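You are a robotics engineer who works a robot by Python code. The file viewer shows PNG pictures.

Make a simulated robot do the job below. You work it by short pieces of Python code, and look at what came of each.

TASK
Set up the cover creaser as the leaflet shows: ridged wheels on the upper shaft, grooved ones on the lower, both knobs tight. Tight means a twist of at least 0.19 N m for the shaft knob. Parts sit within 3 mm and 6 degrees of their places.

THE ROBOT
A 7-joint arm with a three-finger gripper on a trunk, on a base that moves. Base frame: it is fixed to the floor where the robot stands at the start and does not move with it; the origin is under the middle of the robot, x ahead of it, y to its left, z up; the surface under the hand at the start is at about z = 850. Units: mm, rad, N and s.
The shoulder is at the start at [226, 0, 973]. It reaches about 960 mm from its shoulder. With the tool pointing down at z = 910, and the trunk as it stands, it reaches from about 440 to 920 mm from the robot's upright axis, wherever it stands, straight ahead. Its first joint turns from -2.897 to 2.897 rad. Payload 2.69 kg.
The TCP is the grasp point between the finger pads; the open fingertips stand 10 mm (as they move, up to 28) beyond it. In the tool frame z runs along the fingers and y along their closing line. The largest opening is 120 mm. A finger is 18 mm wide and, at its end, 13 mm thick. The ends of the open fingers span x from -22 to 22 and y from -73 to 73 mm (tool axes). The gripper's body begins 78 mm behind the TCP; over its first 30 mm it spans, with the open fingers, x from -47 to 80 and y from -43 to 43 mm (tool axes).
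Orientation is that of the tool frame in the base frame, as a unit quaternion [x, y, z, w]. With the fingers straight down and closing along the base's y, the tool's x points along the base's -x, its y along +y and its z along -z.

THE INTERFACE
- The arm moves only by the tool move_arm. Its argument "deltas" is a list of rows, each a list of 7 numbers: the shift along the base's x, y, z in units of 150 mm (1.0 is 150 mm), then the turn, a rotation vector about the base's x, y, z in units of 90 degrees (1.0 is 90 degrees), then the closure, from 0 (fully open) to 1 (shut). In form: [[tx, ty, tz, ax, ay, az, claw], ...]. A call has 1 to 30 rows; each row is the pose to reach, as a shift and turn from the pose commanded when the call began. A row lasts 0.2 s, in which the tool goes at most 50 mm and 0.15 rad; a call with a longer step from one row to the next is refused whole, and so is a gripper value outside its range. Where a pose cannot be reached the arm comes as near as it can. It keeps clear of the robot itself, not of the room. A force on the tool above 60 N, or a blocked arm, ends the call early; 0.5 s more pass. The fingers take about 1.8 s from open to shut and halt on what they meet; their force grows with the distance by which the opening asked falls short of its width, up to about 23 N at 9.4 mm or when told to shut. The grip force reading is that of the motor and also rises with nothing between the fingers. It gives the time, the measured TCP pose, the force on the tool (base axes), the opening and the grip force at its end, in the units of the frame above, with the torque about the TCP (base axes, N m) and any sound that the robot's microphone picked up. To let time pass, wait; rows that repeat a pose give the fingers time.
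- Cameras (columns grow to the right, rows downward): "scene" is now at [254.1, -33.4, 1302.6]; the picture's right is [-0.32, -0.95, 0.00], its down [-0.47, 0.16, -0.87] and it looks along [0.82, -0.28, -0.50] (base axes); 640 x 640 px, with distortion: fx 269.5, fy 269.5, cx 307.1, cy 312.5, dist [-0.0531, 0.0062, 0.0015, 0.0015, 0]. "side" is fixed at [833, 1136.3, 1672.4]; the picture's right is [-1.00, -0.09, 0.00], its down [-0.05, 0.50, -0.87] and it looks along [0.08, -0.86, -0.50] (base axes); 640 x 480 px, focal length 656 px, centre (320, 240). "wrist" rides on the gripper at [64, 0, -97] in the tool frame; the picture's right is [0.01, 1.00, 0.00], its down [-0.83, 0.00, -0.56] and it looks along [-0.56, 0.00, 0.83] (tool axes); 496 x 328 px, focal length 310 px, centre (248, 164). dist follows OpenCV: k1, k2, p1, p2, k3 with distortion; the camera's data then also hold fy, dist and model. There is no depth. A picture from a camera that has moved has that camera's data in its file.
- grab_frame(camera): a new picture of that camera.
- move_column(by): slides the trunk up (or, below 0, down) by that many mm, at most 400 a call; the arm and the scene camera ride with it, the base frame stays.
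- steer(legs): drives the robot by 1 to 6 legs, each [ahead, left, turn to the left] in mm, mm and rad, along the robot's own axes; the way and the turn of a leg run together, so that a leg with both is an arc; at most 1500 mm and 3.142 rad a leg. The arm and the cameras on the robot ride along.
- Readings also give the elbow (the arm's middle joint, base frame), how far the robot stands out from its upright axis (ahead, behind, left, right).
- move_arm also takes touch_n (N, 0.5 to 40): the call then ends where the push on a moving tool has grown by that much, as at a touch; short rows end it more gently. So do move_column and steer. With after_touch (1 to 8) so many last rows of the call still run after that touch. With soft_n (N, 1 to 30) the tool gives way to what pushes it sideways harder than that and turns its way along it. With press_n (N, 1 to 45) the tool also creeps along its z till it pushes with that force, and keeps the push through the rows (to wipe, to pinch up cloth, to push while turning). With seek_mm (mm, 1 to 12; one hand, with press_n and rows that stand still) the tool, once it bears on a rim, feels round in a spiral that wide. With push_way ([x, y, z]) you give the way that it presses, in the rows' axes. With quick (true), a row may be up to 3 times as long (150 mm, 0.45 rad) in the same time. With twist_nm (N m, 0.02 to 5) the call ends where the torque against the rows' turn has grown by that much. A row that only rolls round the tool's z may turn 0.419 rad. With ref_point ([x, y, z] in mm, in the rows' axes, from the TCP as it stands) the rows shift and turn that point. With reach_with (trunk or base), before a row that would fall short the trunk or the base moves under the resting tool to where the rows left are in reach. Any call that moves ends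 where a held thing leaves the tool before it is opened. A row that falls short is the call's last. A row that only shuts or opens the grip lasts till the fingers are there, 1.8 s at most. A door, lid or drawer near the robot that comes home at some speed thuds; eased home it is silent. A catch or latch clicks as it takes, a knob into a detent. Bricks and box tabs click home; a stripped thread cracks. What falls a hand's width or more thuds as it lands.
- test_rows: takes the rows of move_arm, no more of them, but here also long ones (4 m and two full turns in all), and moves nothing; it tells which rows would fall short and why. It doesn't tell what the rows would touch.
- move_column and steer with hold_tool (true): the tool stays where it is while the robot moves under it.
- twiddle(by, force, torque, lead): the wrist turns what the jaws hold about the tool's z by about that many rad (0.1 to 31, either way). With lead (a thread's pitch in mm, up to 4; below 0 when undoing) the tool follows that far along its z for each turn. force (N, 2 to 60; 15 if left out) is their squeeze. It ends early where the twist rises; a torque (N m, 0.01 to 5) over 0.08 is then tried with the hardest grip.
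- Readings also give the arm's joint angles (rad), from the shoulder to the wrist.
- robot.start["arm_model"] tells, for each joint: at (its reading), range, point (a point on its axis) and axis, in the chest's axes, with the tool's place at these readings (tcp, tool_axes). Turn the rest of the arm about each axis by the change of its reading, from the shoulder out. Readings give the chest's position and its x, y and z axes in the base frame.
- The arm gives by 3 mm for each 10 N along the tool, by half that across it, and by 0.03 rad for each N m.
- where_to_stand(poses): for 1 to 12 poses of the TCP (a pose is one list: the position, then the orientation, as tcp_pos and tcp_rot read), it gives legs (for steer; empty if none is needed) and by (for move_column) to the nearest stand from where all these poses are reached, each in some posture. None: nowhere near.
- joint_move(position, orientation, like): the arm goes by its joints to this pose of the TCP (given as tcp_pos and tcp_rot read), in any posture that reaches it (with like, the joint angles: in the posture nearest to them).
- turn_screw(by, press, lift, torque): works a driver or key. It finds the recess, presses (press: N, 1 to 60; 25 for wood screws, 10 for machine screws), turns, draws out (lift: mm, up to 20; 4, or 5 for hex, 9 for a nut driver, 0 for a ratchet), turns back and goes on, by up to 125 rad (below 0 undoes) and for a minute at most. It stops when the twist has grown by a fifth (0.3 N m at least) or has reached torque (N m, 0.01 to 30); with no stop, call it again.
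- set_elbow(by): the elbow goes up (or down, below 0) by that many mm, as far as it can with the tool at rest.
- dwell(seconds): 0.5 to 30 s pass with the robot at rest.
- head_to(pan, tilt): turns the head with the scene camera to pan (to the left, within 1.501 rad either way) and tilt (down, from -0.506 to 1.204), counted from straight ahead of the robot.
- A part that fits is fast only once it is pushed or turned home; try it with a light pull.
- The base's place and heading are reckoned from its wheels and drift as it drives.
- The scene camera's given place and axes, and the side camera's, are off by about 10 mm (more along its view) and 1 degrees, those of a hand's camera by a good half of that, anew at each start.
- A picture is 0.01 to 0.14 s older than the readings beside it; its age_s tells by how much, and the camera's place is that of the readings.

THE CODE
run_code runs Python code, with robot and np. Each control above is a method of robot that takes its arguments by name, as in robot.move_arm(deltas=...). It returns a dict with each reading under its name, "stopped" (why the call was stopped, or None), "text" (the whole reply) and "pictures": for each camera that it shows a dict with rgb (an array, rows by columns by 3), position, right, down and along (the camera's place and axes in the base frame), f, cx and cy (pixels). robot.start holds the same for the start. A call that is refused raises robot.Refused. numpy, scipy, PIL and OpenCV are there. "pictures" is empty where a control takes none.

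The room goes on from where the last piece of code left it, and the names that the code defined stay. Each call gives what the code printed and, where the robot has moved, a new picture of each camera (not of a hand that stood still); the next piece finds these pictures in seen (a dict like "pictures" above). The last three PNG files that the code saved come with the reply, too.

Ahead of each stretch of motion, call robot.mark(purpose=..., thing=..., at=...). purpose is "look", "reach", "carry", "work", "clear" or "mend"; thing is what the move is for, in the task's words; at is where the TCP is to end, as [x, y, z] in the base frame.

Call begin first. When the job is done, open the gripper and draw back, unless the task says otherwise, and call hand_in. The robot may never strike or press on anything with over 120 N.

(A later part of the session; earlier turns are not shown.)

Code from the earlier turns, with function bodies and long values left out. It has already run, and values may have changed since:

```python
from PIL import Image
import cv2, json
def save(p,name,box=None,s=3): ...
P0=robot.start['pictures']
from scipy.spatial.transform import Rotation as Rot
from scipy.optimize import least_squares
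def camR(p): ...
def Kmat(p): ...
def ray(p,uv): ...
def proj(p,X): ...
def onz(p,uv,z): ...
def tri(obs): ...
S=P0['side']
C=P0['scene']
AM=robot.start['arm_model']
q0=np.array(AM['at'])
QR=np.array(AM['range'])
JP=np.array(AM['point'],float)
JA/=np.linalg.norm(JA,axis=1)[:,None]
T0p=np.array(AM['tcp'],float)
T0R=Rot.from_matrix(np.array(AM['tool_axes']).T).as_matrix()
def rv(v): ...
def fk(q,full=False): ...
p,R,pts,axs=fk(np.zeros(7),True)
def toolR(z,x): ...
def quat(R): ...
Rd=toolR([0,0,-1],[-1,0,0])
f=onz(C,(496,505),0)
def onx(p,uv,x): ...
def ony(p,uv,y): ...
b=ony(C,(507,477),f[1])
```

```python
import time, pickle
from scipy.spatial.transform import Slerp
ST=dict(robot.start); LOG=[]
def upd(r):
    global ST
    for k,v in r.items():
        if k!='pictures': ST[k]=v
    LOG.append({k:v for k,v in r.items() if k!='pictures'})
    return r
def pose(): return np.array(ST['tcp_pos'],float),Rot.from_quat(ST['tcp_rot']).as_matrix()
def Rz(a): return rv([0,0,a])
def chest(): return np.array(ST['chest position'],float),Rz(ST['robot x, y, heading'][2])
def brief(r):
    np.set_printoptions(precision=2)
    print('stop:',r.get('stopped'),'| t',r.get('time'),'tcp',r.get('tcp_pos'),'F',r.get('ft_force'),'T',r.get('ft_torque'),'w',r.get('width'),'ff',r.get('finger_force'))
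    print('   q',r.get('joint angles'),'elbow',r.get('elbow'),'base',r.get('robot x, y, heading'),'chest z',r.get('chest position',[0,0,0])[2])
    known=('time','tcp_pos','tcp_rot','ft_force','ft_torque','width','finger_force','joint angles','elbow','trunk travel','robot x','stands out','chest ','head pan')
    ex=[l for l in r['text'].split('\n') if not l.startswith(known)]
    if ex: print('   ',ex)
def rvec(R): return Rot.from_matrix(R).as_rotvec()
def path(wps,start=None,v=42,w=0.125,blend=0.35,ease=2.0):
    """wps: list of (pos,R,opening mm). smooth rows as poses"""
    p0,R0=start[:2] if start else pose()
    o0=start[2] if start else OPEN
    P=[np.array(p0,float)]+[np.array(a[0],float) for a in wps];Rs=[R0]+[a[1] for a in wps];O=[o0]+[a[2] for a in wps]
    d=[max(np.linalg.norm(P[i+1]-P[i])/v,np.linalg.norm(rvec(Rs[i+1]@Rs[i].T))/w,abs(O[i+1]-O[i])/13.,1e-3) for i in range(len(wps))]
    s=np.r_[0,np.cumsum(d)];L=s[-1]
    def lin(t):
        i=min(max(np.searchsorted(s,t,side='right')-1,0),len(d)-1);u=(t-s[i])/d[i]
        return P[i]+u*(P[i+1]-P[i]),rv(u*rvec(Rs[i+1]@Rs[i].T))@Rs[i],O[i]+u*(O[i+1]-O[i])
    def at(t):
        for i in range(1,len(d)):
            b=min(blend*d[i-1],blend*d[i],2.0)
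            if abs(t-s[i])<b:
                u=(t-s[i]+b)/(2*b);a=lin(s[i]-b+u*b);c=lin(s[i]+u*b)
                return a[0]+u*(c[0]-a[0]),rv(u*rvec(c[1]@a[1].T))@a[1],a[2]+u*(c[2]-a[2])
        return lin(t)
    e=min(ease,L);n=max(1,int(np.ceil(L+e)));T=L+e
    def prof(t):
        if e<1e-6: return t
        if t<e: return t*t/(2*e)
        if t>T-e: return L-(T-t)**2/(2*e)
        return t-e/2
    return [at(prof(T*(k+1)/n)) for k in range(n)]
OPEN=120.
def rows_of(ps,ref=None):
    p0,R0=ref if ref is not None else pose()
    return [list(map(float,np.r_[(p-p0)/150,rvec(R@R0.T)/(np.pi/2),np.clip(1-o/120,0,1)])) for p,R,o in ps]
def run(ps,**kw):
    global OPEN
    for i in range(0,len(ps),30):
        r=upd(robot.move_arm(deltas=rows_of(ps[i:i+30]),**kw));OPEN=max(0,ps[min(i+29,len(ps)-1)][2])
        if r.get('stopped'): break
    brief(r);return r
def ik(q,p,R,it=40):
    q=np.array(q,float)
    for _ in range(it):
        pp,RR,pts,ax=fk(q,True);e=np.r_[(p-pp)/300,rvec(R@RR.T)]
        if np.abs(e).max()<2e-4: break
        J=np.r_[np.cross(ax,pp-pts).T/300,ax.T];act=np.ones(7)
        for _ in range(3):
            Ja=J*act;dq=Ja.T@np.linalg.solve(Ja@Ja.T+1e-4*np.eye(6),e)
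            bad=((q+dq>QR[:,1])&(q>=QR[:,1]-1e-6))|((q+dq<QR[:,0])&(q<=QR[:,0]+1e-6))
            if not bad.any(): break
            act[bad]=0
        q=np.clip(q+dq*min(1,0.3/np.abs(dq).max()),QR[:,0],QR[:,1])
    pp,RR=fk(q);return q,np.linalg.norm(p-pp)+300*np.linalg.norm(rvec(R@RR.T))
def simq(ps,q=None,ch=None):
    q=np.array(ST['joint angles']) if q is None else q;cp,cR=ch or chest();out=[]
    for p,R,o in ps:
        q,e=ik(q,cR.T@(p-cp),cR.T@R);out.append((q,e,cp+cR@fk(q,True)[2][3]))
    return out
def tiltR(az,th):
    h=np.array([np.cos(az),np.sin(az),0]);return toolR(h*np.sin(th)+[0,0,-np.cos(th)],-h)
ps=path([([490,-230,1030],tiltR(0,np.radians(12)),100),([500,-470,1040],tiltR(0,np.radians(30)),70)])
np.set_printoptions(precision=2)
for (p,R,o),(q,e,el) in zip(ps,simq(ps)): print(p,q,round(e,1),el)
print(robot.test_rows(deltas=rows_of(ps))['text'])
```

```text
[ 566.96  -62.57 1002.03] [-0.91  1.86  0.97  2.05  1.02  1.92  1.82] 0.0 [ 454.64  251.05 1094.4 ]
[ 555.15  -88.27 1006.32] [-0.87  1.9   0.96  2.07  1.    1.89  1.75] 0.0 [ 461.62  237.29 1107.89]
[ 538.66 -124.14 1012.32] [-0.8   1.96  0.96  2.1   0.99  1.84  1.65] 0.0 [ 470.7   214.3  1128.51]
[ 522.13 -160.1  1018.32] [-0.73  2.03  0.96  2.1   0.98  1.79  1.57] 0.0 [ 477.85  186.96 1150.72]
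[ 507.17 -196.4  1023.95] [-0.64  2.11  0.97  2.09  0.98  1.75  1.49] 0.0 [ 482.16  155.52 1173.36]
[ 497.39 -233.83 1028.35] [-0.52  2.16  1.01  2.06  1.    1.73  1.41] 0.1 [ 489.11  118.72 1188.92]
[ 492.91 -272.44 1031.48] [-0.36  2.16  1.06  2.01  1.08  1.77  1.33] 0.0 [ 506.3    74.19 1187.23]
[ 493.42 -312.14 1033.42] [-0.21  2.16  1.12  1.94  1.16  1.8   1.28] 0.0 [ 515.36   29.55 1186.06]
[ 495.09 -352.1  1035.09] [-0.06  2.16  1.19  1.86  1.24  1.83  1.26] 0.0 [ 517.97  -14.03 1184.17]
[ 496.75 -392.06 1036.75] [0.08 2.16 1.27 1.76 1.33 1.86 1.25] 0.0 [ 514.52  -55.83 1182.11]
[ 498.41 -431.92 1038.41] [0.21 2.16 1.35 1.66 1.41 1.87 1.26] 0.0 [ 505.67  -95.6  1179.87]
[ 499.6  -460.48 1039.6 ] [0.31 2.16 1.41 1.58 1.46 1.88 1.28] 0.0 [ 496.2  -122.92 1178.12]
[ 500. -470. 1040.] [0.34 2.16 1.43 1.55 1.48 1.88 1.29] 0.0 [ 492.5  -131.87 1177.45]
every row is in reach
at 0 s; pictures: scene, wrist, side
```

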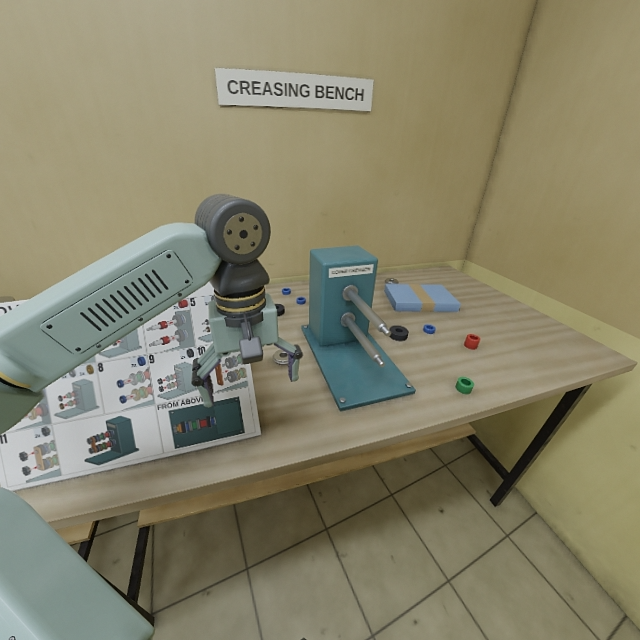

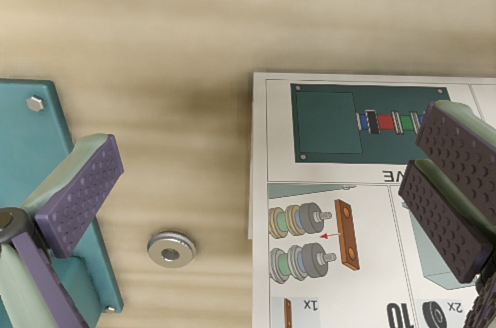

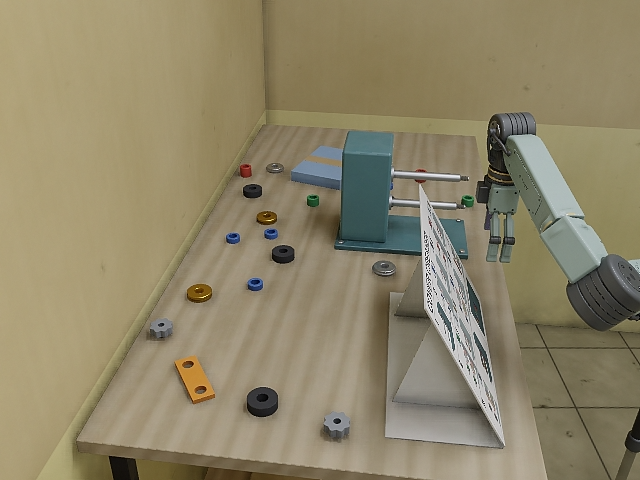

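```python
robot.mark(purpose="reach",thing="blue spacer",at=[500,-470,1040])
r=run(ps);P1=r['pictures'];print(P1.keys())
robot.mark(purpose="look",thing="leaflet",at=[500,-470,1040])
r=upd(robot.head_to(pan=0.15,tilt=0.6));brief(r)
P1b=r['pictures'] if r['pictures'] else robot.grab_frame(camera='scene')['pictures']
save(P1b['scene'],'a.png',(110,190,470,480),4.2)
```

```text
stop: None | t 3.5 tcp [501.0, -470.7, 1039.3] F [-0.4, 0.1, 0.9] T [0.0, 0.01, 0.04] w 69.6 ff 0.0
   q [0.344, 2.154, 1.424, 1.545, 1.492, 1.885, 1.279] elbow [495.1, -133.6, 1176.0] base [3.5, -0.2, 0.003] chest z 971.9
    ["joints allow a turn about the tool's z of: [1.571, -4.189]"]
dict_keys([])
stop: None | t 4.8 tcp [500.9, -470.5, 1039.3] F [0.0, 0.0, -0.5] T [-0.01, -0.04, 0.01] w 69.6 ff 0.0
   q [0.344, 2.154, 1.424, 1.546, 1.491, 1.885, 1.279] elbow [495.1, -133.6, 1176.0] base [3.5, -0.2, 0.003] chest z 971.9
at 5 s; pictures: scene, wrist, side, a.png
```

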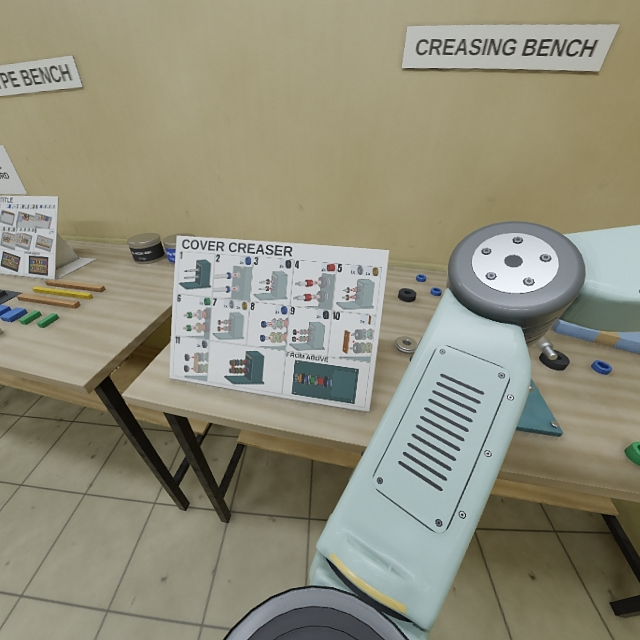

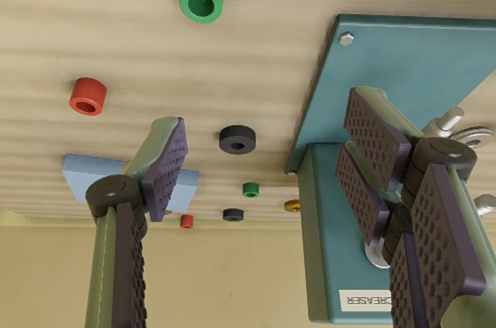

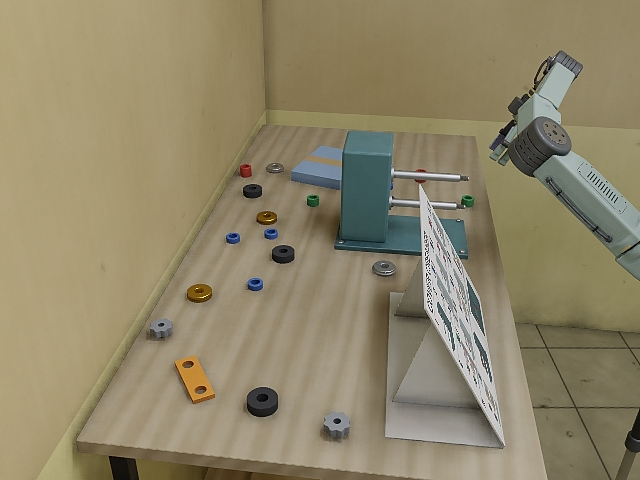

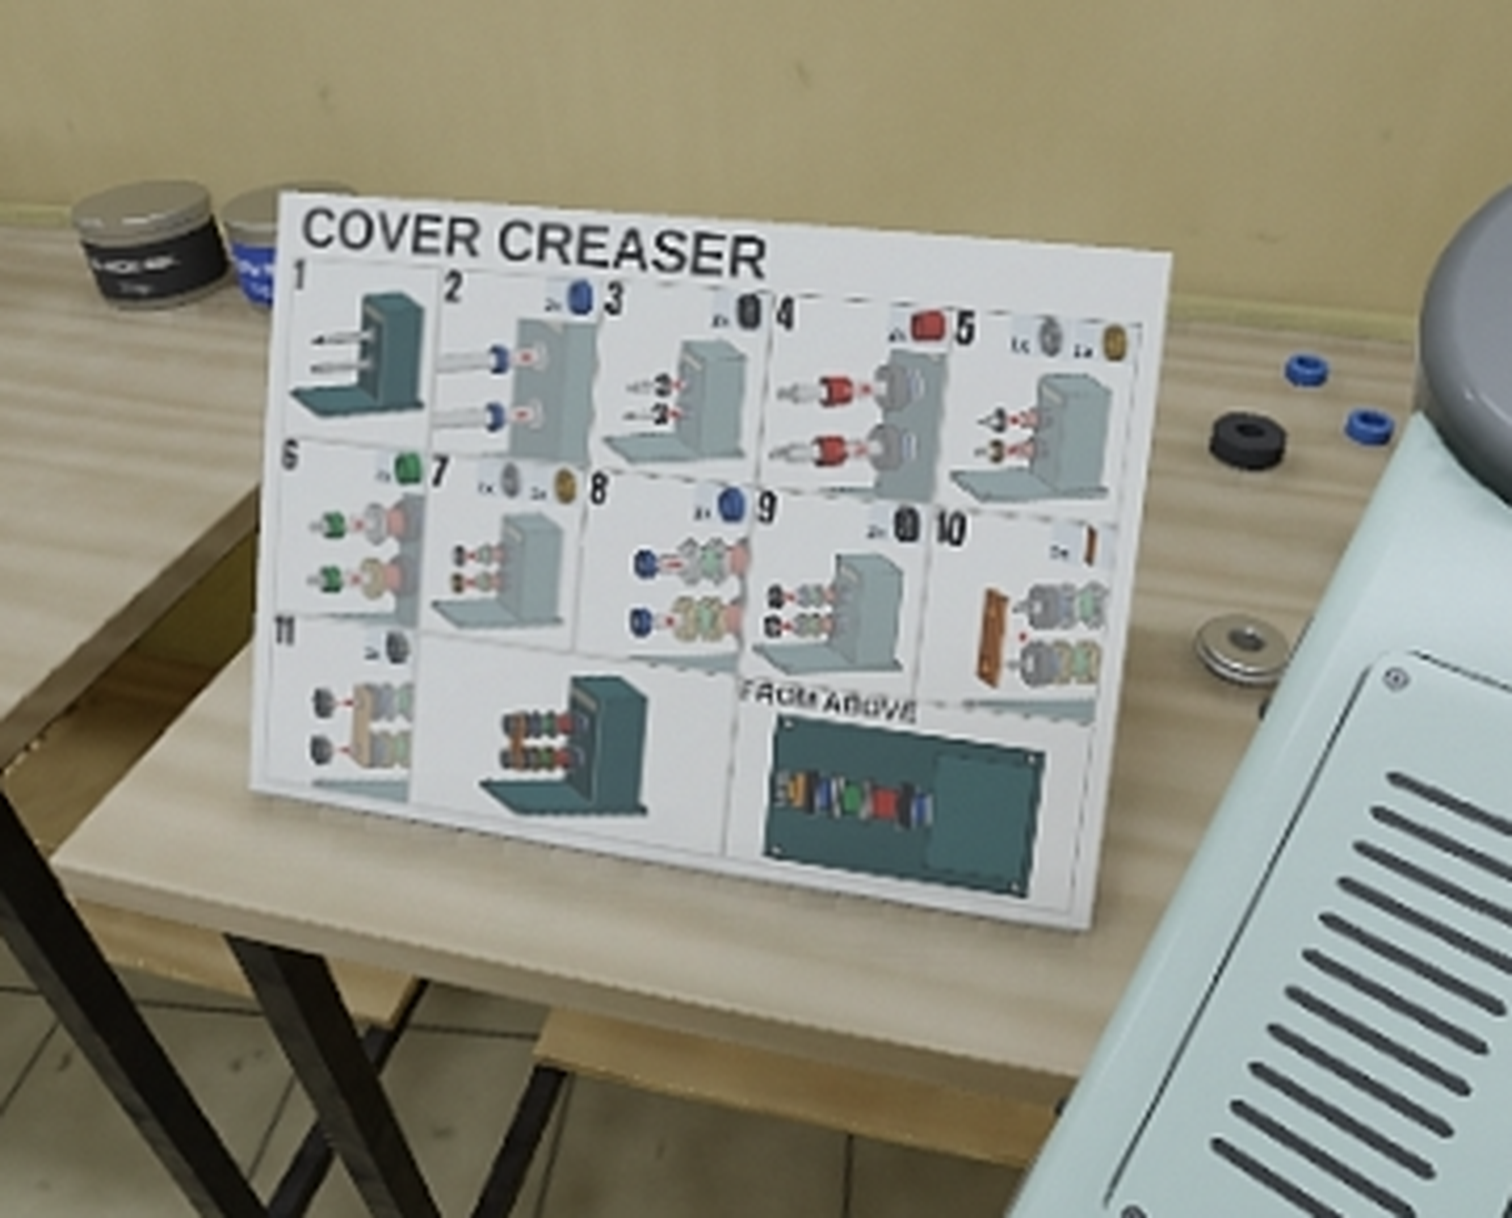

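```python
def snap(*cams):
    out={}
    for c in cams:
        p=dict(robot.grab_frame(camera=c)['pictures'][c]);p['tool']=pose();p['base']=list(ST['robot x, y, heading']);p['width']=ST['width'];p['head']=list(ST['head pan, tilt']);p['name']=c;p['chest']=list(ST['chest position']);out[c]=p
    return out if len(cams)>1 else out[cams[0]]
def avg(c,n=4):
    ps=[snap(c) for _ in range(n)];p=ps[0];print('noise',np.std(ps[0]['rgb'].astype(float)-ps[-1]['rgb']));p['rgb']=np.mean([a['rgb'] for a in ps],0).astype(np.uint8);return p
W1=avg('wrist');C1=avg('scene');S1=avg('side')
W0=dict(P0['wrist']);W0['tool']=(np.array(robot.start['tcp_pos']),Rot.from_quat(robot.start['tcp_rot']).as_matrix());W0['name']='wrist'
for w in (W0,W1):
    p,R=w['tool'];np.set_printoptions(precision=4);print(R.T@(w['position']-p));print(R.T@camR(w))
def grid(p,name,box,s,step=10):
    im=Image.fromarray(p['rgb']).crop(box);im=np.array(im.resize((int(im.width*s),int(im.height*s)),Image.BICUBIC))
    for x in range(-(-box[0]//step)*step,box[2],step):
        X=int((x-box[0]+.5)*s);cv2.line(im,(X,0),(X,8),(255,255,0),1);cv2.putText(im,str(x),(X-12,20),0,.35,(255,255,0),1) if x%(2*step)==0 else 0
    for y in range(-(-box[1]//step)*step,box[3],step):
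        Y=int((y-box[1]+.5)*s);cv2.line(im,(0,Y),(8,Y),(255,255,0),1);cv2.putText(im,str(y),(10,Y+4),0,.35,(255,255,0),1) if y%(2*step)==0 else 0
    Image.fromarray(im).save(name)
save(W1,'a.png',None,3)
save(C1,'b.png',(380,250,640,480),5)
```

```text
noise 1.138593221247562
noise 1.106763354064802
noise 1.11264135890514
[ 62.4  -0.6 -95.7]
[[ 0.0041 -0.8311 -0.5562]
 [ 1.      0.0039  0.0016]
 [ 0.0008 -0.5562  0.8311]]
[ 63.5166  -1.2379 -97.5554]
[[ 0.006  -0.8309 -0.5564]
 [ 1.      0.004   0.0048]
 [-0.0017 -0.5564  0.8309]]
at 5 s; pictures: a.png, b.png
```

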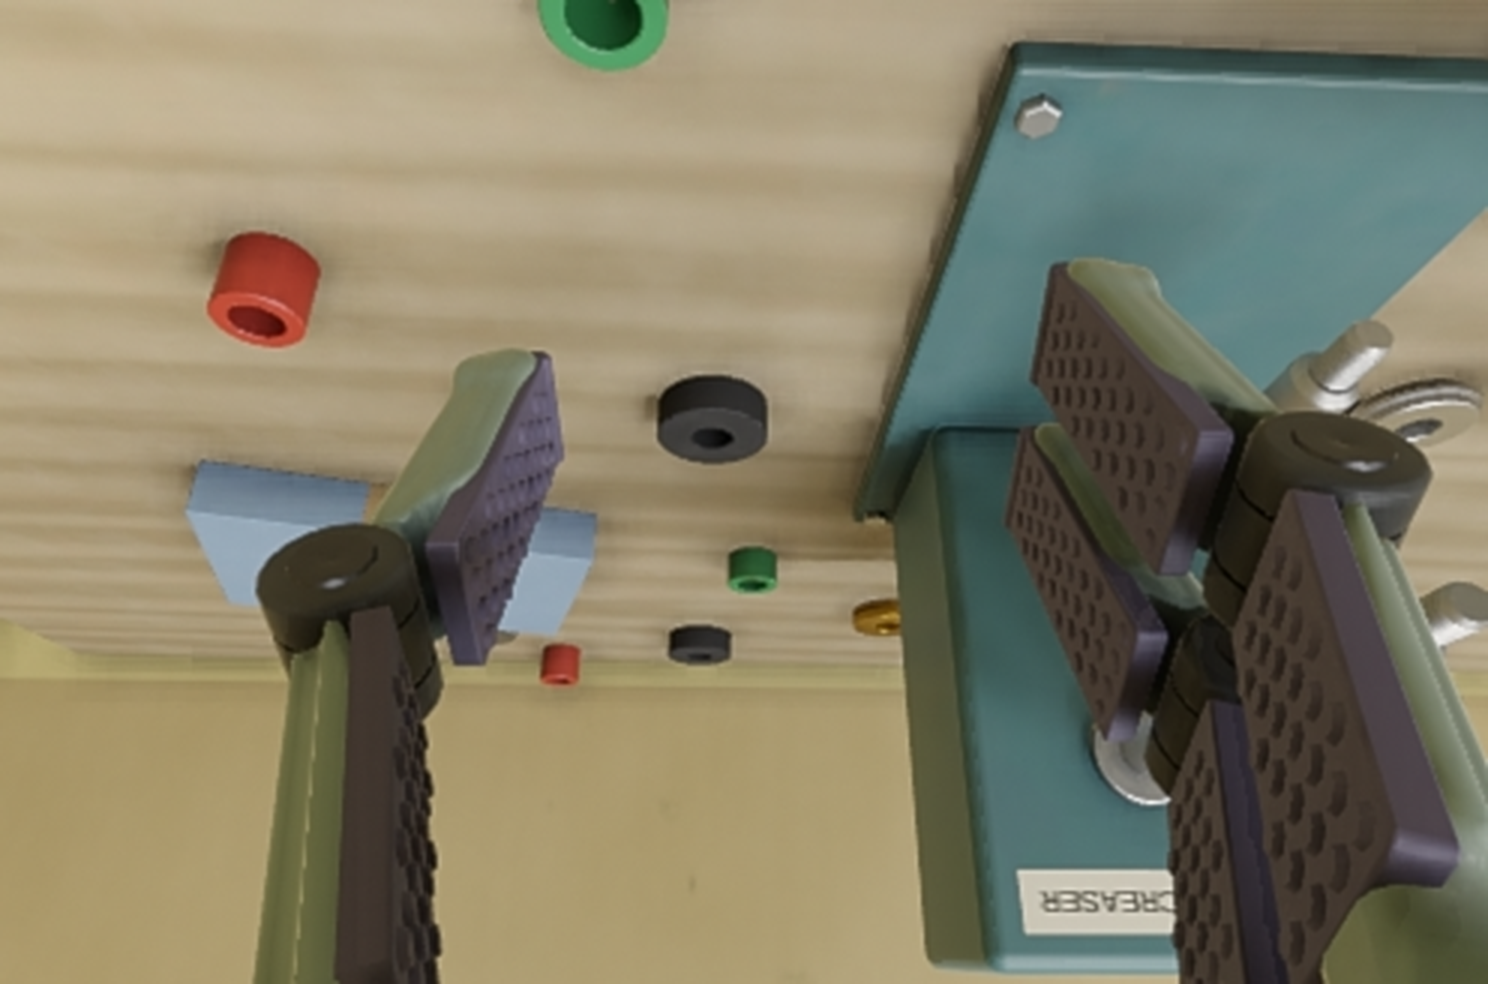

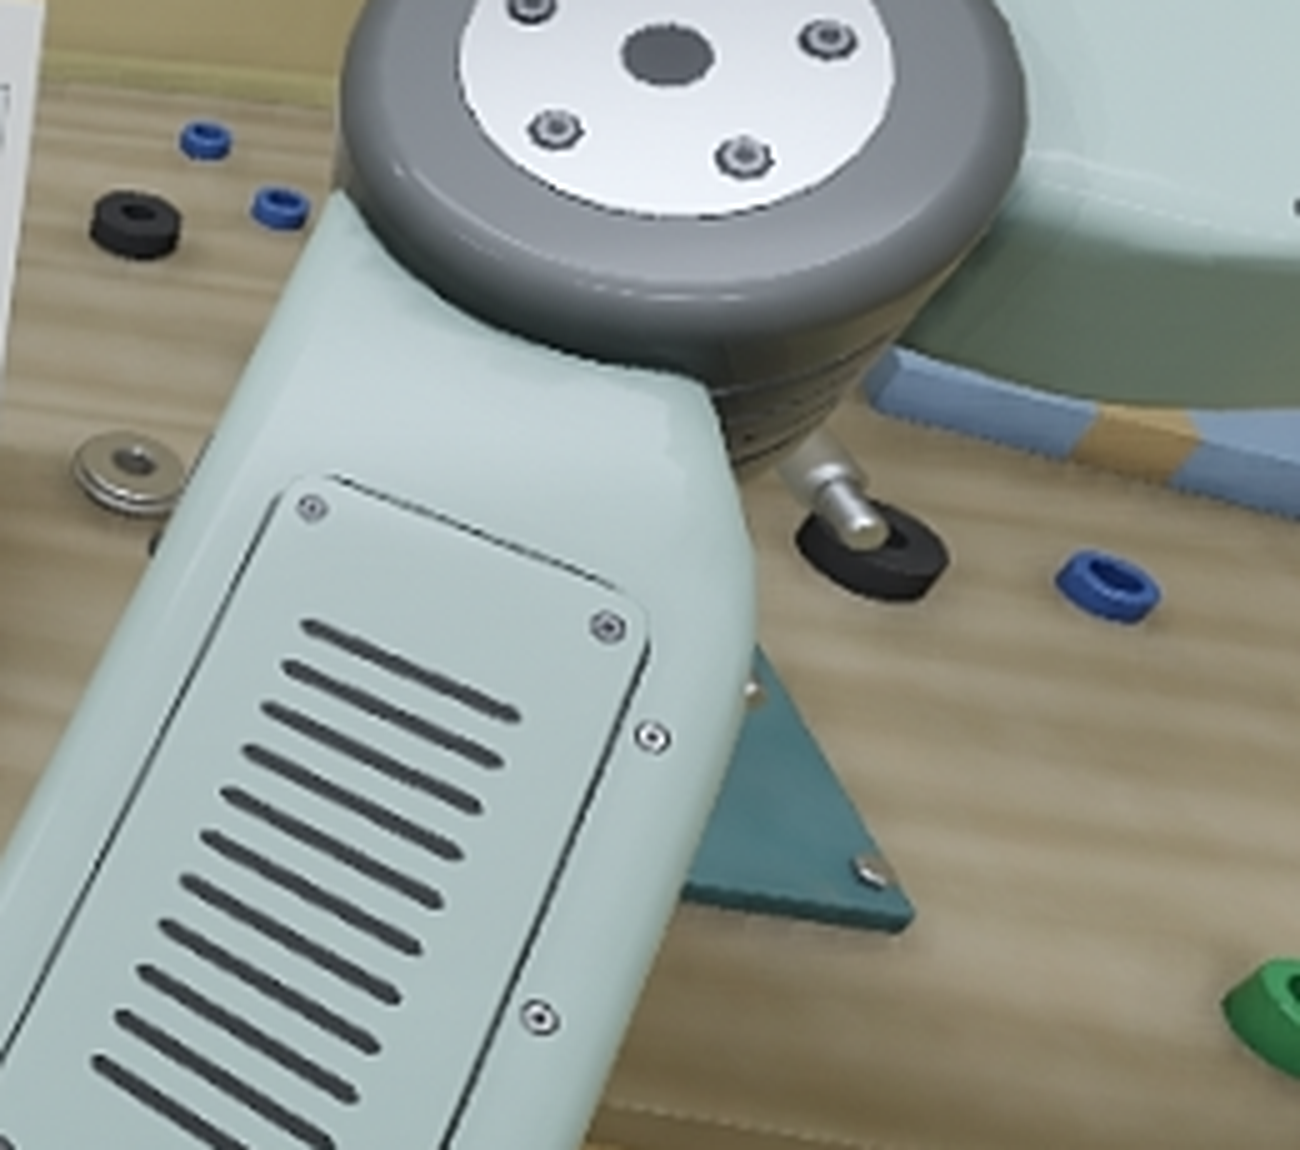

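```python
def px(X,Y,s=3,o=(0,0)): return np.array([(X+.5)/s-.5+o[0],(Y+.5)/s-.5+o[1]])
MP0=np.array([64,0,-97.]);MR0=toolR([-0.5563,0.003,0.831],[0.005,1,0])
FO=[(1,-1,9,0,551,356),(1,-1,-9,0,564,458),(1,1,22,0,1051,266),(1,1,4,0,1032,378),(1,1,-4,0,1022,430),(1,1,-22,0,1005,523),
 (1,-1,9,1,458,543),(1,-1,-9,1,487,660),(1,1,22,1,1199,432),(1,1,4,1,1162,572),(1,1,-4,1,1140,630),(1,1,-22,1,1110,735),
 (0,-1,9,0,338,405),(0,-1,-9,0,371,513),(0,-1,-9,1,208,770),(0,1,22,0,1290,308),(0,1,4,0,1247,428),(0,1,-4,0,1226,482),(0,1,-22,0,1195,582),(0,1,-22,1,1382,843)]
def pin(c): return np.c_[248+309.8*c[:,0]/c[:,2],164+309.8*c[:,1]/c[:,2]]
def fres(x):
    mp=MP0+x[:3];mR=rv(x[3:6])@MR0;out=[]
    for k,sg,xx,b,X,Y in FO:
        w=[120,70][k];cx={9:0,-9:0,22:13,4:13,-4:-13,-22:-13}[xx];xx=cx+np.sign(xx-cx)*x[9]
        Pt=np.array([xx,sg*(w/2+x[10]),[x[6],x[7]][k]-b*x[8]])
        out+=list(pin(((Pt-mp)@mR)[None])[0]-px(X,Y))
    return np.r_[out,(x[6]-10)*3]
s=least_squares(lambda x:np.r_[fres(x),x[3:6]/0.02],[0,0,0,0,0,0,10,24,40,9,0]);np.set_printoptions(precision=3);print(s.x);np.set_printoptions(precision=1);print(fres(s.x))
# joint fit
C0=P0['scene']
obs=[]
def O(cam,name,uv): obs.append((cam,name,np.array(uv,float)))
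o0=(260,230)
for n,XY in dict(boltFR=(891,932),boltFL=(495,1019),boltBL=(274,580),tipU=(768,620),tipL=(730,804),black1=(835,602),blue1=(1018,582),red2=(1282,642),green2=(1236,910),blueF=(159,358),blue2=(247,412),steel2=(140,746)).items(): O('C0',n,px(*XY,6,o0))
o1=(380,250)
for n,XY in dict(boltFR=(868,870),tipU=(868,530),blue1=(1113,575),blueF=(207,134),blue2=(282,200),black2=(138,212),steel2=(133,459)).items(): O('C1',n,px(*XY,5,o1))
for n,XY in dict(boltFR=(970,700),boltFL=(995,914),boltBL=(146,851),tipU=(1044,410),tipL=(1016,608),green2=(1039,545),steel2=(453,1017)).items(): O('S',n,px(*XY,7,(320,120)))
for n,XY in dict(redF=(436,198),blackF=(458,264),green1=(639,291),brass1=(501,347),blueF=(399,407),blue2=(514,394),black2=(550,453)).items(): O('S',n,px(*XY,3,(100,100)))
for n,XY in dict(boltFR=(1039,120),tipL=(1367,342),black1=(712,437),red2=(256,320),green2=(604,19),green1=(752,585),blackF=(700,658),redF=(560,680),steel2=(1422,433)).items(): O('W1',n,px(*XY))
for n,XY in dict(boltFL=(104,312),boltBL=(331,928),steel2=(510,765)).items(): O('W0',n,px(*XY))
CAMS=dict(C0=C0,C1=C1,S=S1,W0=W0,W1=W1)
def fixcam(p,e):
    R=camR(p);q=dict(p);q['position']=p['position']+R@e[:3];R=R@rv(e[3:6]);q['right'],q['down'],q['along']=R.T;return q
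names=sorted({n for _,n,_ in obs})
X0=np.array([tri([(CAMS[c],uv) for c,n2,uv in obs if n2==n])[0] if sum(n2==n for _,n2,_ in obs)>1 else [onz(CAMS[c],uv,864) for c,n2,uv in obs if n2==n][0] for n in names])
HZ=dict(bolt=0,blue=1,black=2,red=3,green=4,steel=5,brass=5)
def bres(x,show=False):
    ew=np.r_[MR0.T@x[:3],MR0.T@x[3:6]];ec=x[11:17];es=x[17:23];hz=x[23:29];X=x[29:].reshape(-1,3)
    cams={k:fixcam(p,{'C':ec,'S':es,'W':ew}[k[0]]) for k,p in CAMS.items()}
    out=[]
    for c,n,uv in obs:
        e=proj(cams[c],X[names.index(n)])-uv;out+=list(e/(0.7 if c[0]=='W' else 0.35))
        if show and np.abs(e).max()>0.6: print(c,n,e)
    for n,Xn in zip(names,X):
        for k,j in HZ.items():
            if n.startswith(k): out.append((Xn[2]-hz[j])/0.3)
    out+=list((hz-[866,864,870,880,870,864])/4)
    return np.r_[out,fres(x[:11])/0.6,x[3:6]/0.012,ec[:3]/10,ec[3:]/0.018,es[:3]/12,es[3:]/0.018]
b=least_squares(bres,np.r_[s.x,np.zeros(12),866,864,870,880,870,864,X0.ravel()],x_scale='jac')
np.set_printoptions(precision=3);print(b.x[:11],b.x[11:17],b.x[17:23],b.x[23:29],sep='\n');np.set_printoptions(precision=1);bres(b.x,True)
for n,Xn in zip(names,b.x[29:].reshape(-1,3)): print(n,Xn)
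```

```text
[ 1.186 -8.206 -6.424 -0.008  0.03   0.006 10.    25.68  48.291  8.648  2.147]
[-2.  -0.1 -2.1 -0.7  1.4  1.1  1.1  0.6  1.4  0.   1.6 -0.6  2.5 -0.6  0.9  1.2 -0.5 -0.9 -1.9 -0.7 -0.5  0.5 -1.   1.3  0.6 -0.5 -1.1 -0.8 -0.2  0.6 -1.8
  0.2 -0.3 -0.2  0.9 -0.3  0.9 -1.6  0.4  0.8 -0. ]
[ 2.639 -7.983 -5.628 -0.007  0.017  0.006  9.923 25.673 48.05   8.681  2.256]
[ 8.268 -2.097  4.    -0.016 -0.011 -0.009]
[10.333  1.13  22.01  -0.006  0.011 -0.011]
[864.436 860.198 865.187 872.659 867.173 864.993]
C0 boltFL [ 0.6 -0.2]
W1 tipL [ 0.6 -0.9]
W1 green1 [0.2 0.6]
W1 blackF [0.5 0.7]
W1 redF [-0.2  1.2]
W1 steel2 [-1.2  0.4]
W0 boltBL [-0.4  1.2]
black1 [ 782.  -493.1  865.2]
black2 [1017.9 -184.   865.3]
blackF [1149.3 -511.8  865.1]
blue1 [ 775.1 -596.2  860.2]
blue2 [1061.7 -282.2  860.3]
blueF [1150.8 -250.9  860.1]
boltBL [ 885.7 -243.1  864.3]
boltFL [ 599.8 -233.3  864.6]
boltFR [ 592.9 -387.8  864.4]
brass1 [1083.5 -353.4  865. ]
green1 [ 976.4 -471.1  867.1]
green2 [ 556.7 -516.1  867.2]
red2 [ 680.6 -665.7  872.7]
redF [1193.7 -637.8  872.6]
steel2 [ 780.  -149.4  865. ]
tipL [ 596.2 -309.3  944.3]
tipU [ 595.2 -309.4 1019.1]
at 5 s; pictures: none, as the robot has not moved
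```

```python
from scipy.ndimage import map_coordinates, gaussian_filter
EW=np.r_[MR0.T@b.x[:3],MR0.T@b.x[3:6]];EC=b.x[11:17].copy();ES=b.x[17:23].copy()
PARTS={n:X.copy() for n,X in zip(names,b.x[29:].reshape(-1,3))}
def cal(p): return fixcam(p,{'wrist':EW,'scene':EC,'side':ES}[p['name']])
C0['name']='scene'
def projn(p,X):
    c=(X-p['position'])@p['_R'];x=c[:,0]/c[:,2];y=c[:,1]/c[:,2];d=p.get('dist',None)
    if d is not None:
        r2=x*x+y*y;k=1+d[0]*r2+d[1]*r2*r2
        x,y=x*k+2*d[2]*x*y+d[3]*(r2+2*x*x),y*k+d[2]*(r2+2*y*y)+2*d[3]*x*y
    return np.c_[p['cx']+p['f']*x,p['cy']+p.get('fy',p['f'])*y]
def prep(p):
    p=dict(p);p['_R']=camR(p);p['_im']=gaussian_filter(np.sqrt(p['rgb'].astype(float)/255)*255,(0.5,0.5,0));return p
def basis(a):
    a=np.array(a,float);a/=np.linalg.norm(a);u=np.cross(a,[0,1,0] if abs(a[1])<.9 else [1,0,0]);u/=np.linalg.norm(u);return a,u,np.cross(a,u)
def circ(c,a,r,n=40):
    a,u,v=basis(a);t=np.arange(n)*2*np.pi/n;N=np.outer(np.cos(t),u)+np.outer(np.sin(t),v);return c+r*N,np.cross(a,N),N
def seg(a,b,n=8):
    a=np.array(a,float);b=np.array(b,float);t=(np.arange(n)+.5)/n;return a+np.outer(t,b-a),np.tile((b-a)/np.linalg.norm(b-a),(n,1))
def sil(c0,c1,r,cam,n=6):
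    a=(c1-c0)/np.linalg.norm(c1-c0);d=cam-c0;d=d-a*(d@a);D=np.linalg.norm(d);d/=D;s=np.cross(a,d);k=min(r/D,.99)
    o=[seg(c0+r*(k*d+g*np.sqrt(1-k*k)*s),c1+r*(k*d+g*np.sqrt(1-k*k)*s),n) for g in(1,-1)]
    return np.r_[o[0][0],o[1][0]],np.r_[o[0][1],o[1][1]]
def ringmodel(cb,a,R,r,H,cam,bottom=True):
    a=np.array(a,float);a=a/np.linalg.norm(a);ct=cb+a*H
    P1,T1,N1=circ(ct,a,R);P2,T2,_=circ(ct,a,r,28);P3,T3,N3=circ(cb,a,R);P4,T4=sil(cb,ct,R,cam,4)
    v3=(((cam-P3)*N3).sum(1)>0.12*np.linalg.norm(cam-cb))&bottom
    v1=np.abs(((cam-P1)*N1).sum(1))>0
    return np.r_[P1,P2,P3,P4],np.r_[T1,T2,T3,T4],np.r_[v1,np.ones(28,bool),v3,np.ones(8,bool)]
def search(p,X,T,vis,rng,mask=None,thr=4):
    uv=projn(p,X);t=projn(p,X+T*0.2)-uv;t/=np.linalg.norm(t,axis=1)[:,None]+1e-9;n=np.c_[-t[:,1],t[:,0]]
    h,w=p['_im'].shape[:2];ok=vis&(uv[:,0]>2)&(uv[:,0]<w-3)&(uv[:,1]>2)&(uv[:,1]<h-3)&((X-p['position'])@p['_R'][:,2]>5)
    if mask is not None: ok&=~mask[np.clip(uv[:,1].round().astype(int),0,h-1),np.clip(uv[:,0].round().astype(int),0,w-1)]
    s=np.arange(-rng-1,rng+1.01,0.25);pts=uv[:,None]+s[None,:,None]*n[:,None]
    val=np.stack([sum(map_coordinates(p['_im'][...,c],[pts[...,1]+k*t[:,1:2],pts[...,0]+k*t[:,0:1]],order=1,mode='nearest') for k in(-.7,0,.7))/3 for c in range(3)],-1)
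    g=np.linalg.norm(val[:,6:]-val[:,:-6],axis=2)/1.5;ss=s[3:-3]
    j=np.argmax(g*np.exp(-.5*(ss/(rng*.9))**2),1);i=np.arange(len(j));gm=g[i,j]
    wgt=np.clip(g-0.7*gm[:,None],0,None)*(np.abs(ss[None]-ss[j][:,None])<=1.25);off=(wgt*ss).sum(1)/(wgt.sum(1)+1e-9)
    ok&=(gm>thr)&(j>0)&(j<len(ss)-1)
    return uv+off[:,None]*n,n,ok,np.minimum(gm/15,1)
def efit(views,x0,sig,rngs=(5,3,2,1.5),verbose=True):
    """views: list of (cam or fn(x)->cam, model(x,campos), mask)"""
    x=np.array(x0,float);x0=x.copy();sig=np.array(sig,float)
    cam=lambda c,x:c(x) if callable(c) else c
    for rng in rngs:
        ms=[]
        for c,m,k in views:
            p=cam(c,x);ms.append(search(p,*m(x,p['position']),rng,k))
        def res(x):
            o=[]
            for (c,m,k),(e,n,ok,wg) in zip(views,ms):
                p=cam(c,x);X=m(x,p['position'])[0];o.append((((projn(p,X[ok])-e[ok])*n[ok]).sum(1))*np.sqrt(wg[ok]))
            return np.concatenate(o)
        def full(x):
            r=res(x);sc=max(rng*.2,.35);return np.r_[np.sign(r)*np.sqrt(np.log1p((r/sc)**2)+1e-12),(x-x0)/sig]
        x=least_squares(full,x,x_scale=sig,max_nfev=25).x
    r=res(x)
    if verbose: print('  fit n',len(r),'med|r| %.2f'%np.median(np.abs(r)),'inl %.2f'%np.mean(np.abs(r)<.7))
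    return x,ms
def overlay(p,Xs,box=None,s=4,pad=14):
    uv=np.concatenate([projn(p,X) for X in Xs]);h,w=p['rgb'].shape[:2]
    if box is None: box=(int(max(0,uv[:,0].min()-pad)),int(max(0,uv[:,1].min()-pad)),int(min(w,uv[:,0].max()+pad)),int(min(h,uv[:,1].max()+pad)))
    im=Image.fromarray(p['rgb']).crop(box);im=np.array(im.resize((int(im.width*s),int(im.height*s)),Image.BICUBIC))
    for u,v in uv:
        if abs(u)<5000 and abs(v)<5000: cv2.circle(im,(int((u-box[0]+.5)*s),int((v-box[1]+.5)*s)),1,(255,255,0),-1)
    return im
def tile(ims,name):
    H=max(i.shape[0] for i in ims);Image.fromarray(np.concatenate([np.pad(i,((0,H-i.shape[0]),(0,6),(0,0))) for i in ims],1)).save(name)
def vis(m,x,p): X,T,v=m(x,p['position']);return X[v]
w1=prep(cal(W1));w0=prep(cal(W0));ims=[]
mr=lambda x,cam:ringmodel(np.array([x[0],x[1],850.]),[0,0,1],x[2],x[3],x[4],cam)
for n,d in (('red2',(16,9,24)),('green2',(16,9,18)),('black1',(25,9,16))):
    x,_=efit([(w1,mr,None)],np.r_[PARTS[n][:2],d],[5,5,3,3,4],(3,2,1.5));print(n,x);ims.append(overlay(w1,[vis(mr,x,w1)],s=6))
x,_=efit([(w0,mr,None)],np.r_[PARTS['steel2'][:2],23,9,15],[5,5,3,3,4],(3,2,1.5));print(x);ims.append(overlay(w0,[vis(mr,x,w0)],s=6))
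tile(ims,'a.png')
save(W0,'b.png',(260,85,440,165),8)
```

```text
fit n 94 med|r| 0.13 inl 0.98
red2 [ 674.  -661.1   16.6    9.6   28.2]
  fit n 39 med|r| 0.07 inl 1.00
green2 [ 555.6 -516.3   17.1   10.4   17.8]
  fit n 93 med|r| 0.11 inl 0.97
black1 [ 777.8 -493.    26.4    9.2   17.7]
  fit n 93 med|r| 0.24 inl 0.89
[ 784.2 -151.2   24.7    9.8    9.2]
at 5 s; pictures: a.png, b.png
```

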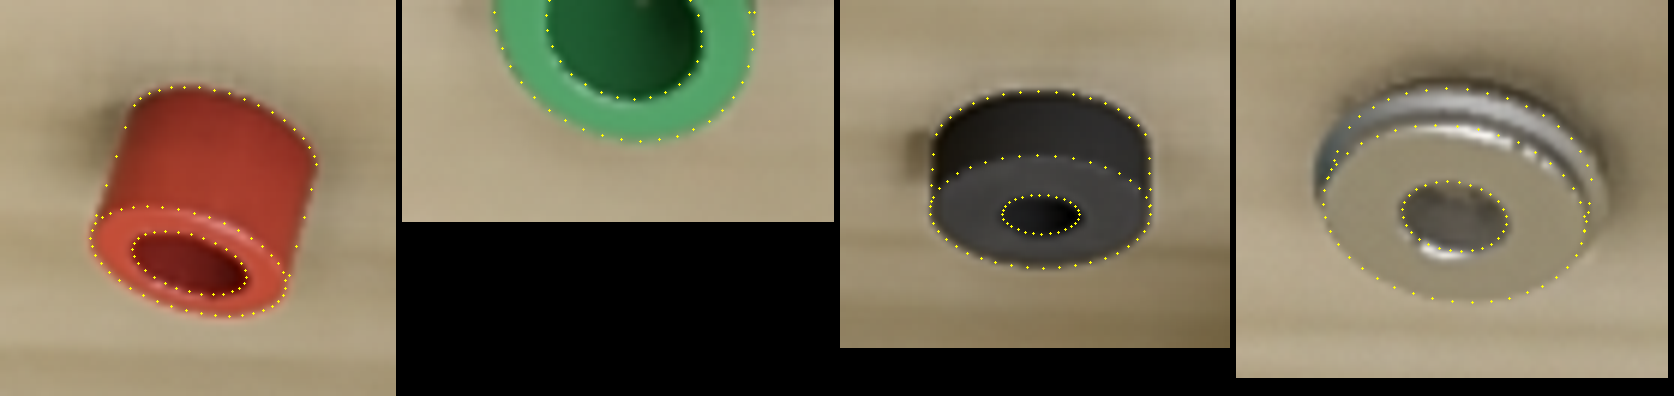

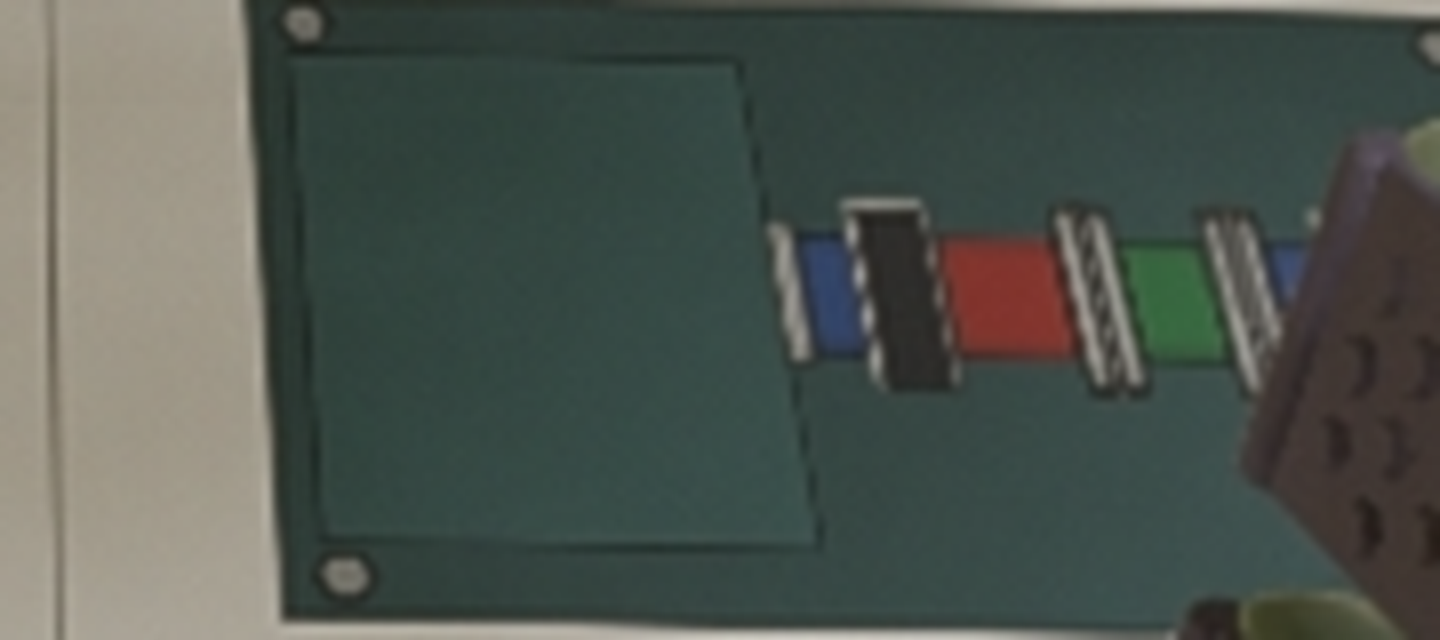

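```python
S0=dict(P0['side']);S0['name']='side';s0=cal(S0)
for nm,XY,yy in (('box low outer',(186,560),-54),('box low inner',(240,565),-40),('box top outer',(195,485),-40),('palm low L',(245,612),-11),('palm low R',(385,615),-11),('tipL',(232,855),19),('tipR',(350,860),19)):
    print(nm,ony(s0,px(*XY,5,(440,90)),yy)-[571,-54,999.5])
robot.mark(purpose="look",thing="floor to the right",at=[500,-470,1040])
r=upd(robot.head_to(pan=-1.3,tilt=0.95));brief(r)
save(S1,'a.png',(560,330,640,480),6)
```

```text
box low outer [42.9  0.  84.2]
box low inner [24.7 14.  90.2]
box top outer [ 46.3  14.  123.1]
palm low L [25.8 43.  84.8]
palm low R [-26.1  43.   86.7]
tipL [21.8 73.  -5.1]
tipR [-22.8  73.   -4.1]
stop: None | t 6.7 tcp [500.9, -470.5, 1039.2] F [-0.2, -0.3, 0.2] T [-0.02, 0.0, 0.01] w 69.6 ff 0.0
   q [0.344, 2.154, 1.424, 1.546, 1.491, 1.885, 1.279] elbow [495.1, -133.6, 1176.0] base [3.5, -0.2, 0.003] chest z 971.9
at 7 s; pictures: scene, wrist, side, a.png
```

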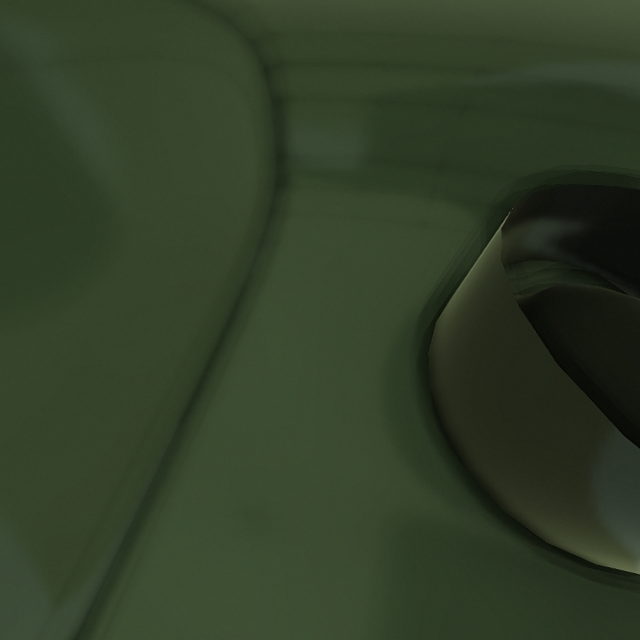

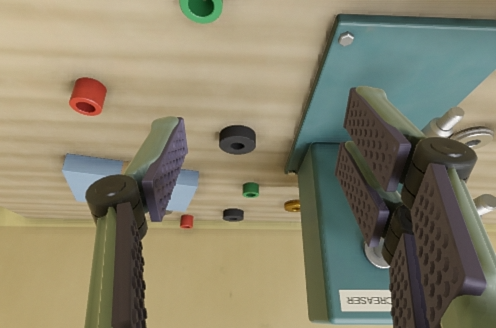

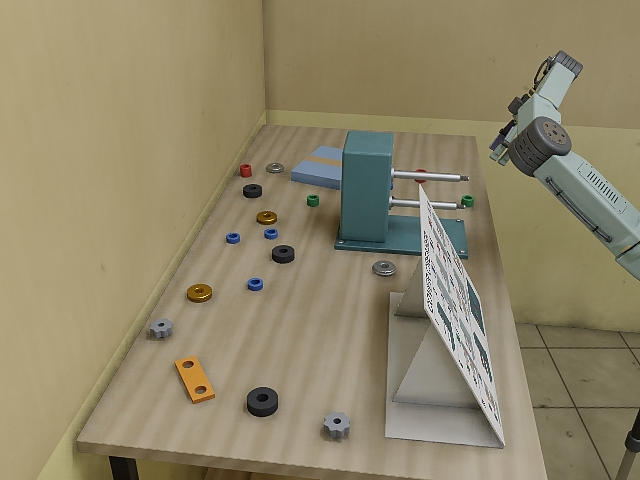

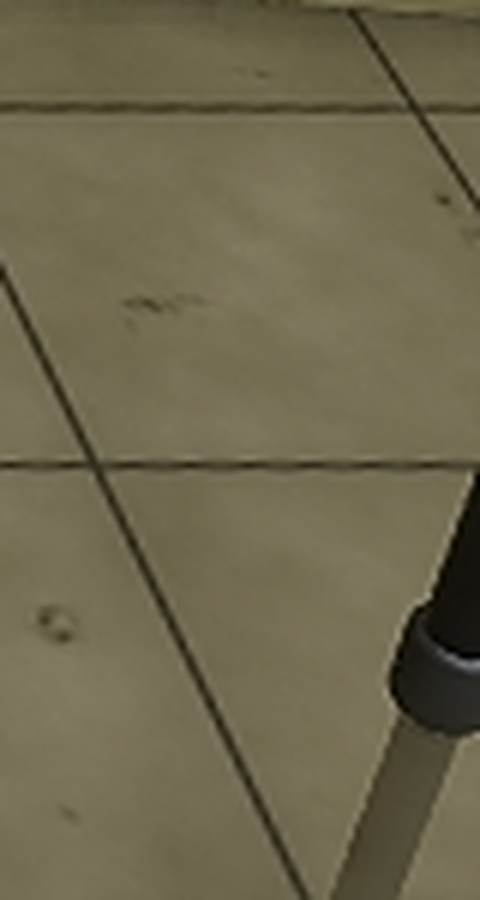

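```python
print(seen['scene']['position'],seen['scene']['along'],C1['position'],C0['position'])
r=upd(robot.head_to(pan=-0.75,tilt=0.75));brief(r)
C2=snap('scene');print(C2['position'])
```

```text
[ 177.9  -78.6 1262. ] [ 0.16 -0.56 -0.81] [ 255.8   15.  1294.3] [ 254.1  -33.4 1302.6]
stop: None | t 8.1 tcp [500.9, -470.5, 1039.2] F [0.4, 0.2, -0.1] T [0.0, 0.01, -0.04] w 69.6 ff 0.1
   q [0.344, 2.154, 1.424, 1.546, 1.491, 1.885, 1.279] elbow [495.1, -133.6, 1176.0] base [3.5, -0.2, 0.003] chest z 971.9
[ 224.7  -64.  1279.5]
at 8 s; pictures: scene, wrist, side
```

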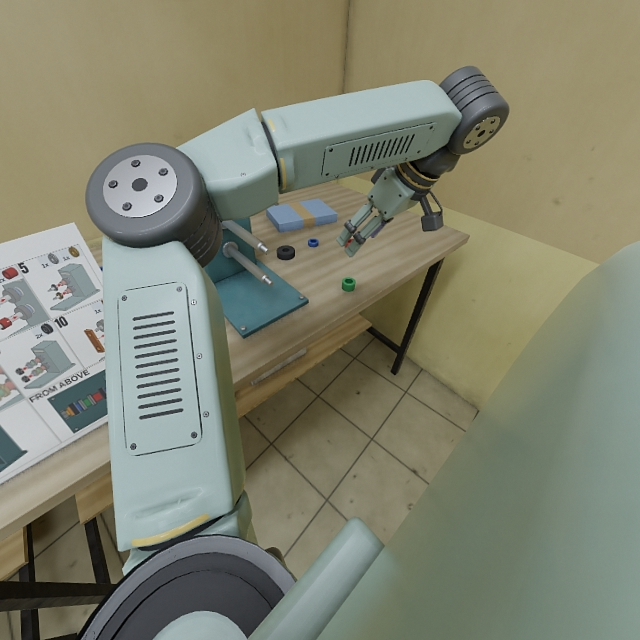

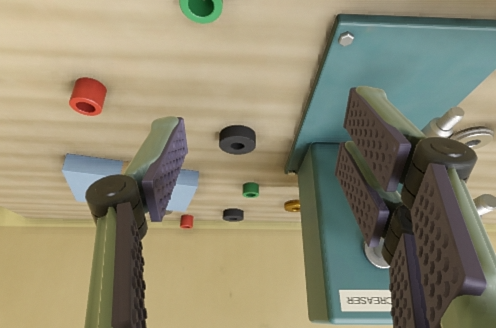

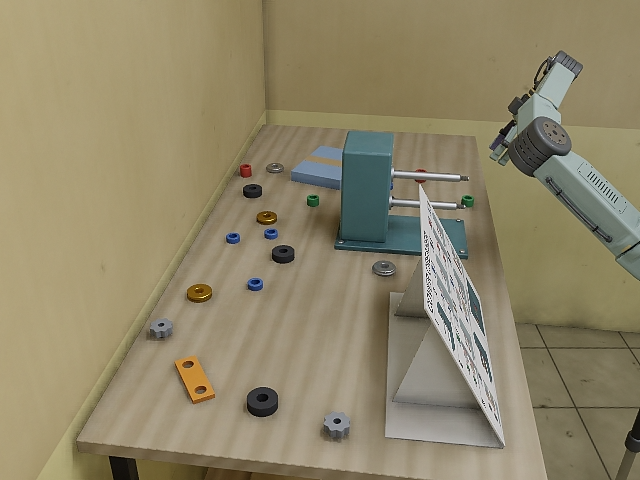

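```python
# machine pose in the odometry frame: x,y of the shaft tips, heading
MW=np.array([595.5,-309.4,-0.040]);MP=MW.copy();ZU,ZL=1019.1,944.3
def m2b(X,M=None):
    M=MP if M is None else M;return np.array(X,float)@Rz(M[2]).T+[M[0],M[1],0]
def b2m(X,M=None):
    M=MP if M is None else M;return (np.array(X,float)-[M[0],M[1],0])@Rz(M[2])
def w2b(X): return m2b(b2m(X,MW))
c1=prep(cal(C1));s1=prep(cal(S1))
LF=[tri([(c1,(177,235)),(s1,(424,309))])[0],tri([(c1,(388.5,250)),(s1,(420,184))])[0],onz(c1,(370,411),851),onz(c1,(169,378),851)]
print('leaflet',np.array(LF),b2m(LF))
print('table',b2m([onz(s1,uv,850) for uv in [(77,442),(265,124),(475,136),(547,478)]]),b2m(onz(c1,(122.5,394),850)),b2m(onz(c1,(600,490),850)))
print('legs',b2m([onz(c1,(225,520),0),onz(c1,(185,508),0)]),'neighbour corner',tri([(c1,(86,388))]*1+[(c1,(86,388.01))])[0] if 0 else b2m(onz(c1,(86,388),850)))
for n,uv in dict(steelF=(275,165.5),blue3=(255.3,282),brass2=(199.2,290.3),knobA=(161,324.7),plate=(194.5,377),black3=(262.3,397.3),knobB=(336.8,421)).items():
    PARTS[n]=onz(s1,uv,dict(ste=863,blu=862,bra=863,kno=872,pla=858,bla=868)[n[:3]]);print(n,PARTS[n])
robot.mark(purpose="reach",thing="blue spacer",at=[500,-470,1040])
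r=upd(robot.move_column(by=60,hold_tool=True));brief(r)
```

```text
leaflet [[ 738.61  353.33 1112.42]
 [ 726.72  -61.33 1112.04]
 [ 581.74  -60.71  851.  ]
 [ 591.57  361.78  851.  ]] [[ 116.5   667.92 1112.42]
 [ 121.19  253.12 1112.04]
 [ -23.7   247.94  851.  ]
 [ -30.77  670.49  851.  ]]
table [[ 640.41  747.96  850.  ]
 [ 636.9  -718.55  850.  ]
 [ -89.18 -725.81  850.  ]
 [ -94.31  713.2   850.  ]] [-89.28 740.88 850.  ] [-101.51 -106.04  850.  ]
legs [[-44.18 704.31   0.  ]
 [-42.15 886.91   0.  ]] neighbour corner [-94.26 830.44 850.  ]
steelF [1110.14 -672.66  863.  ]
blue3 [1059.79  -52.23  862.  ]
brass2 [1172.1    -6.28  863.  ]
knobA [1212.53  129.43  872.  ]
plate [1115.38  252.8   858.  ]
black3 [985.01 300.6  868.  ]
knobB [855.33 345.36 872.  ]
stop: None | t 9.4 tcp [500.0, -471.1, 1039.9] F [-0.2, 0.1, -0.7] T [0.01, 0.01, 0.02] w 69.6 ff 0.0
   q [0.328, 2.072, 1.468, 1.658, 1.55, 1.833, 1.19] elbow [512.3, -132.5, 1207.8] base [3.5, -0.2, 0.003] chest z 1032.4
at 9 s; pictures: scene, wrist, side
```

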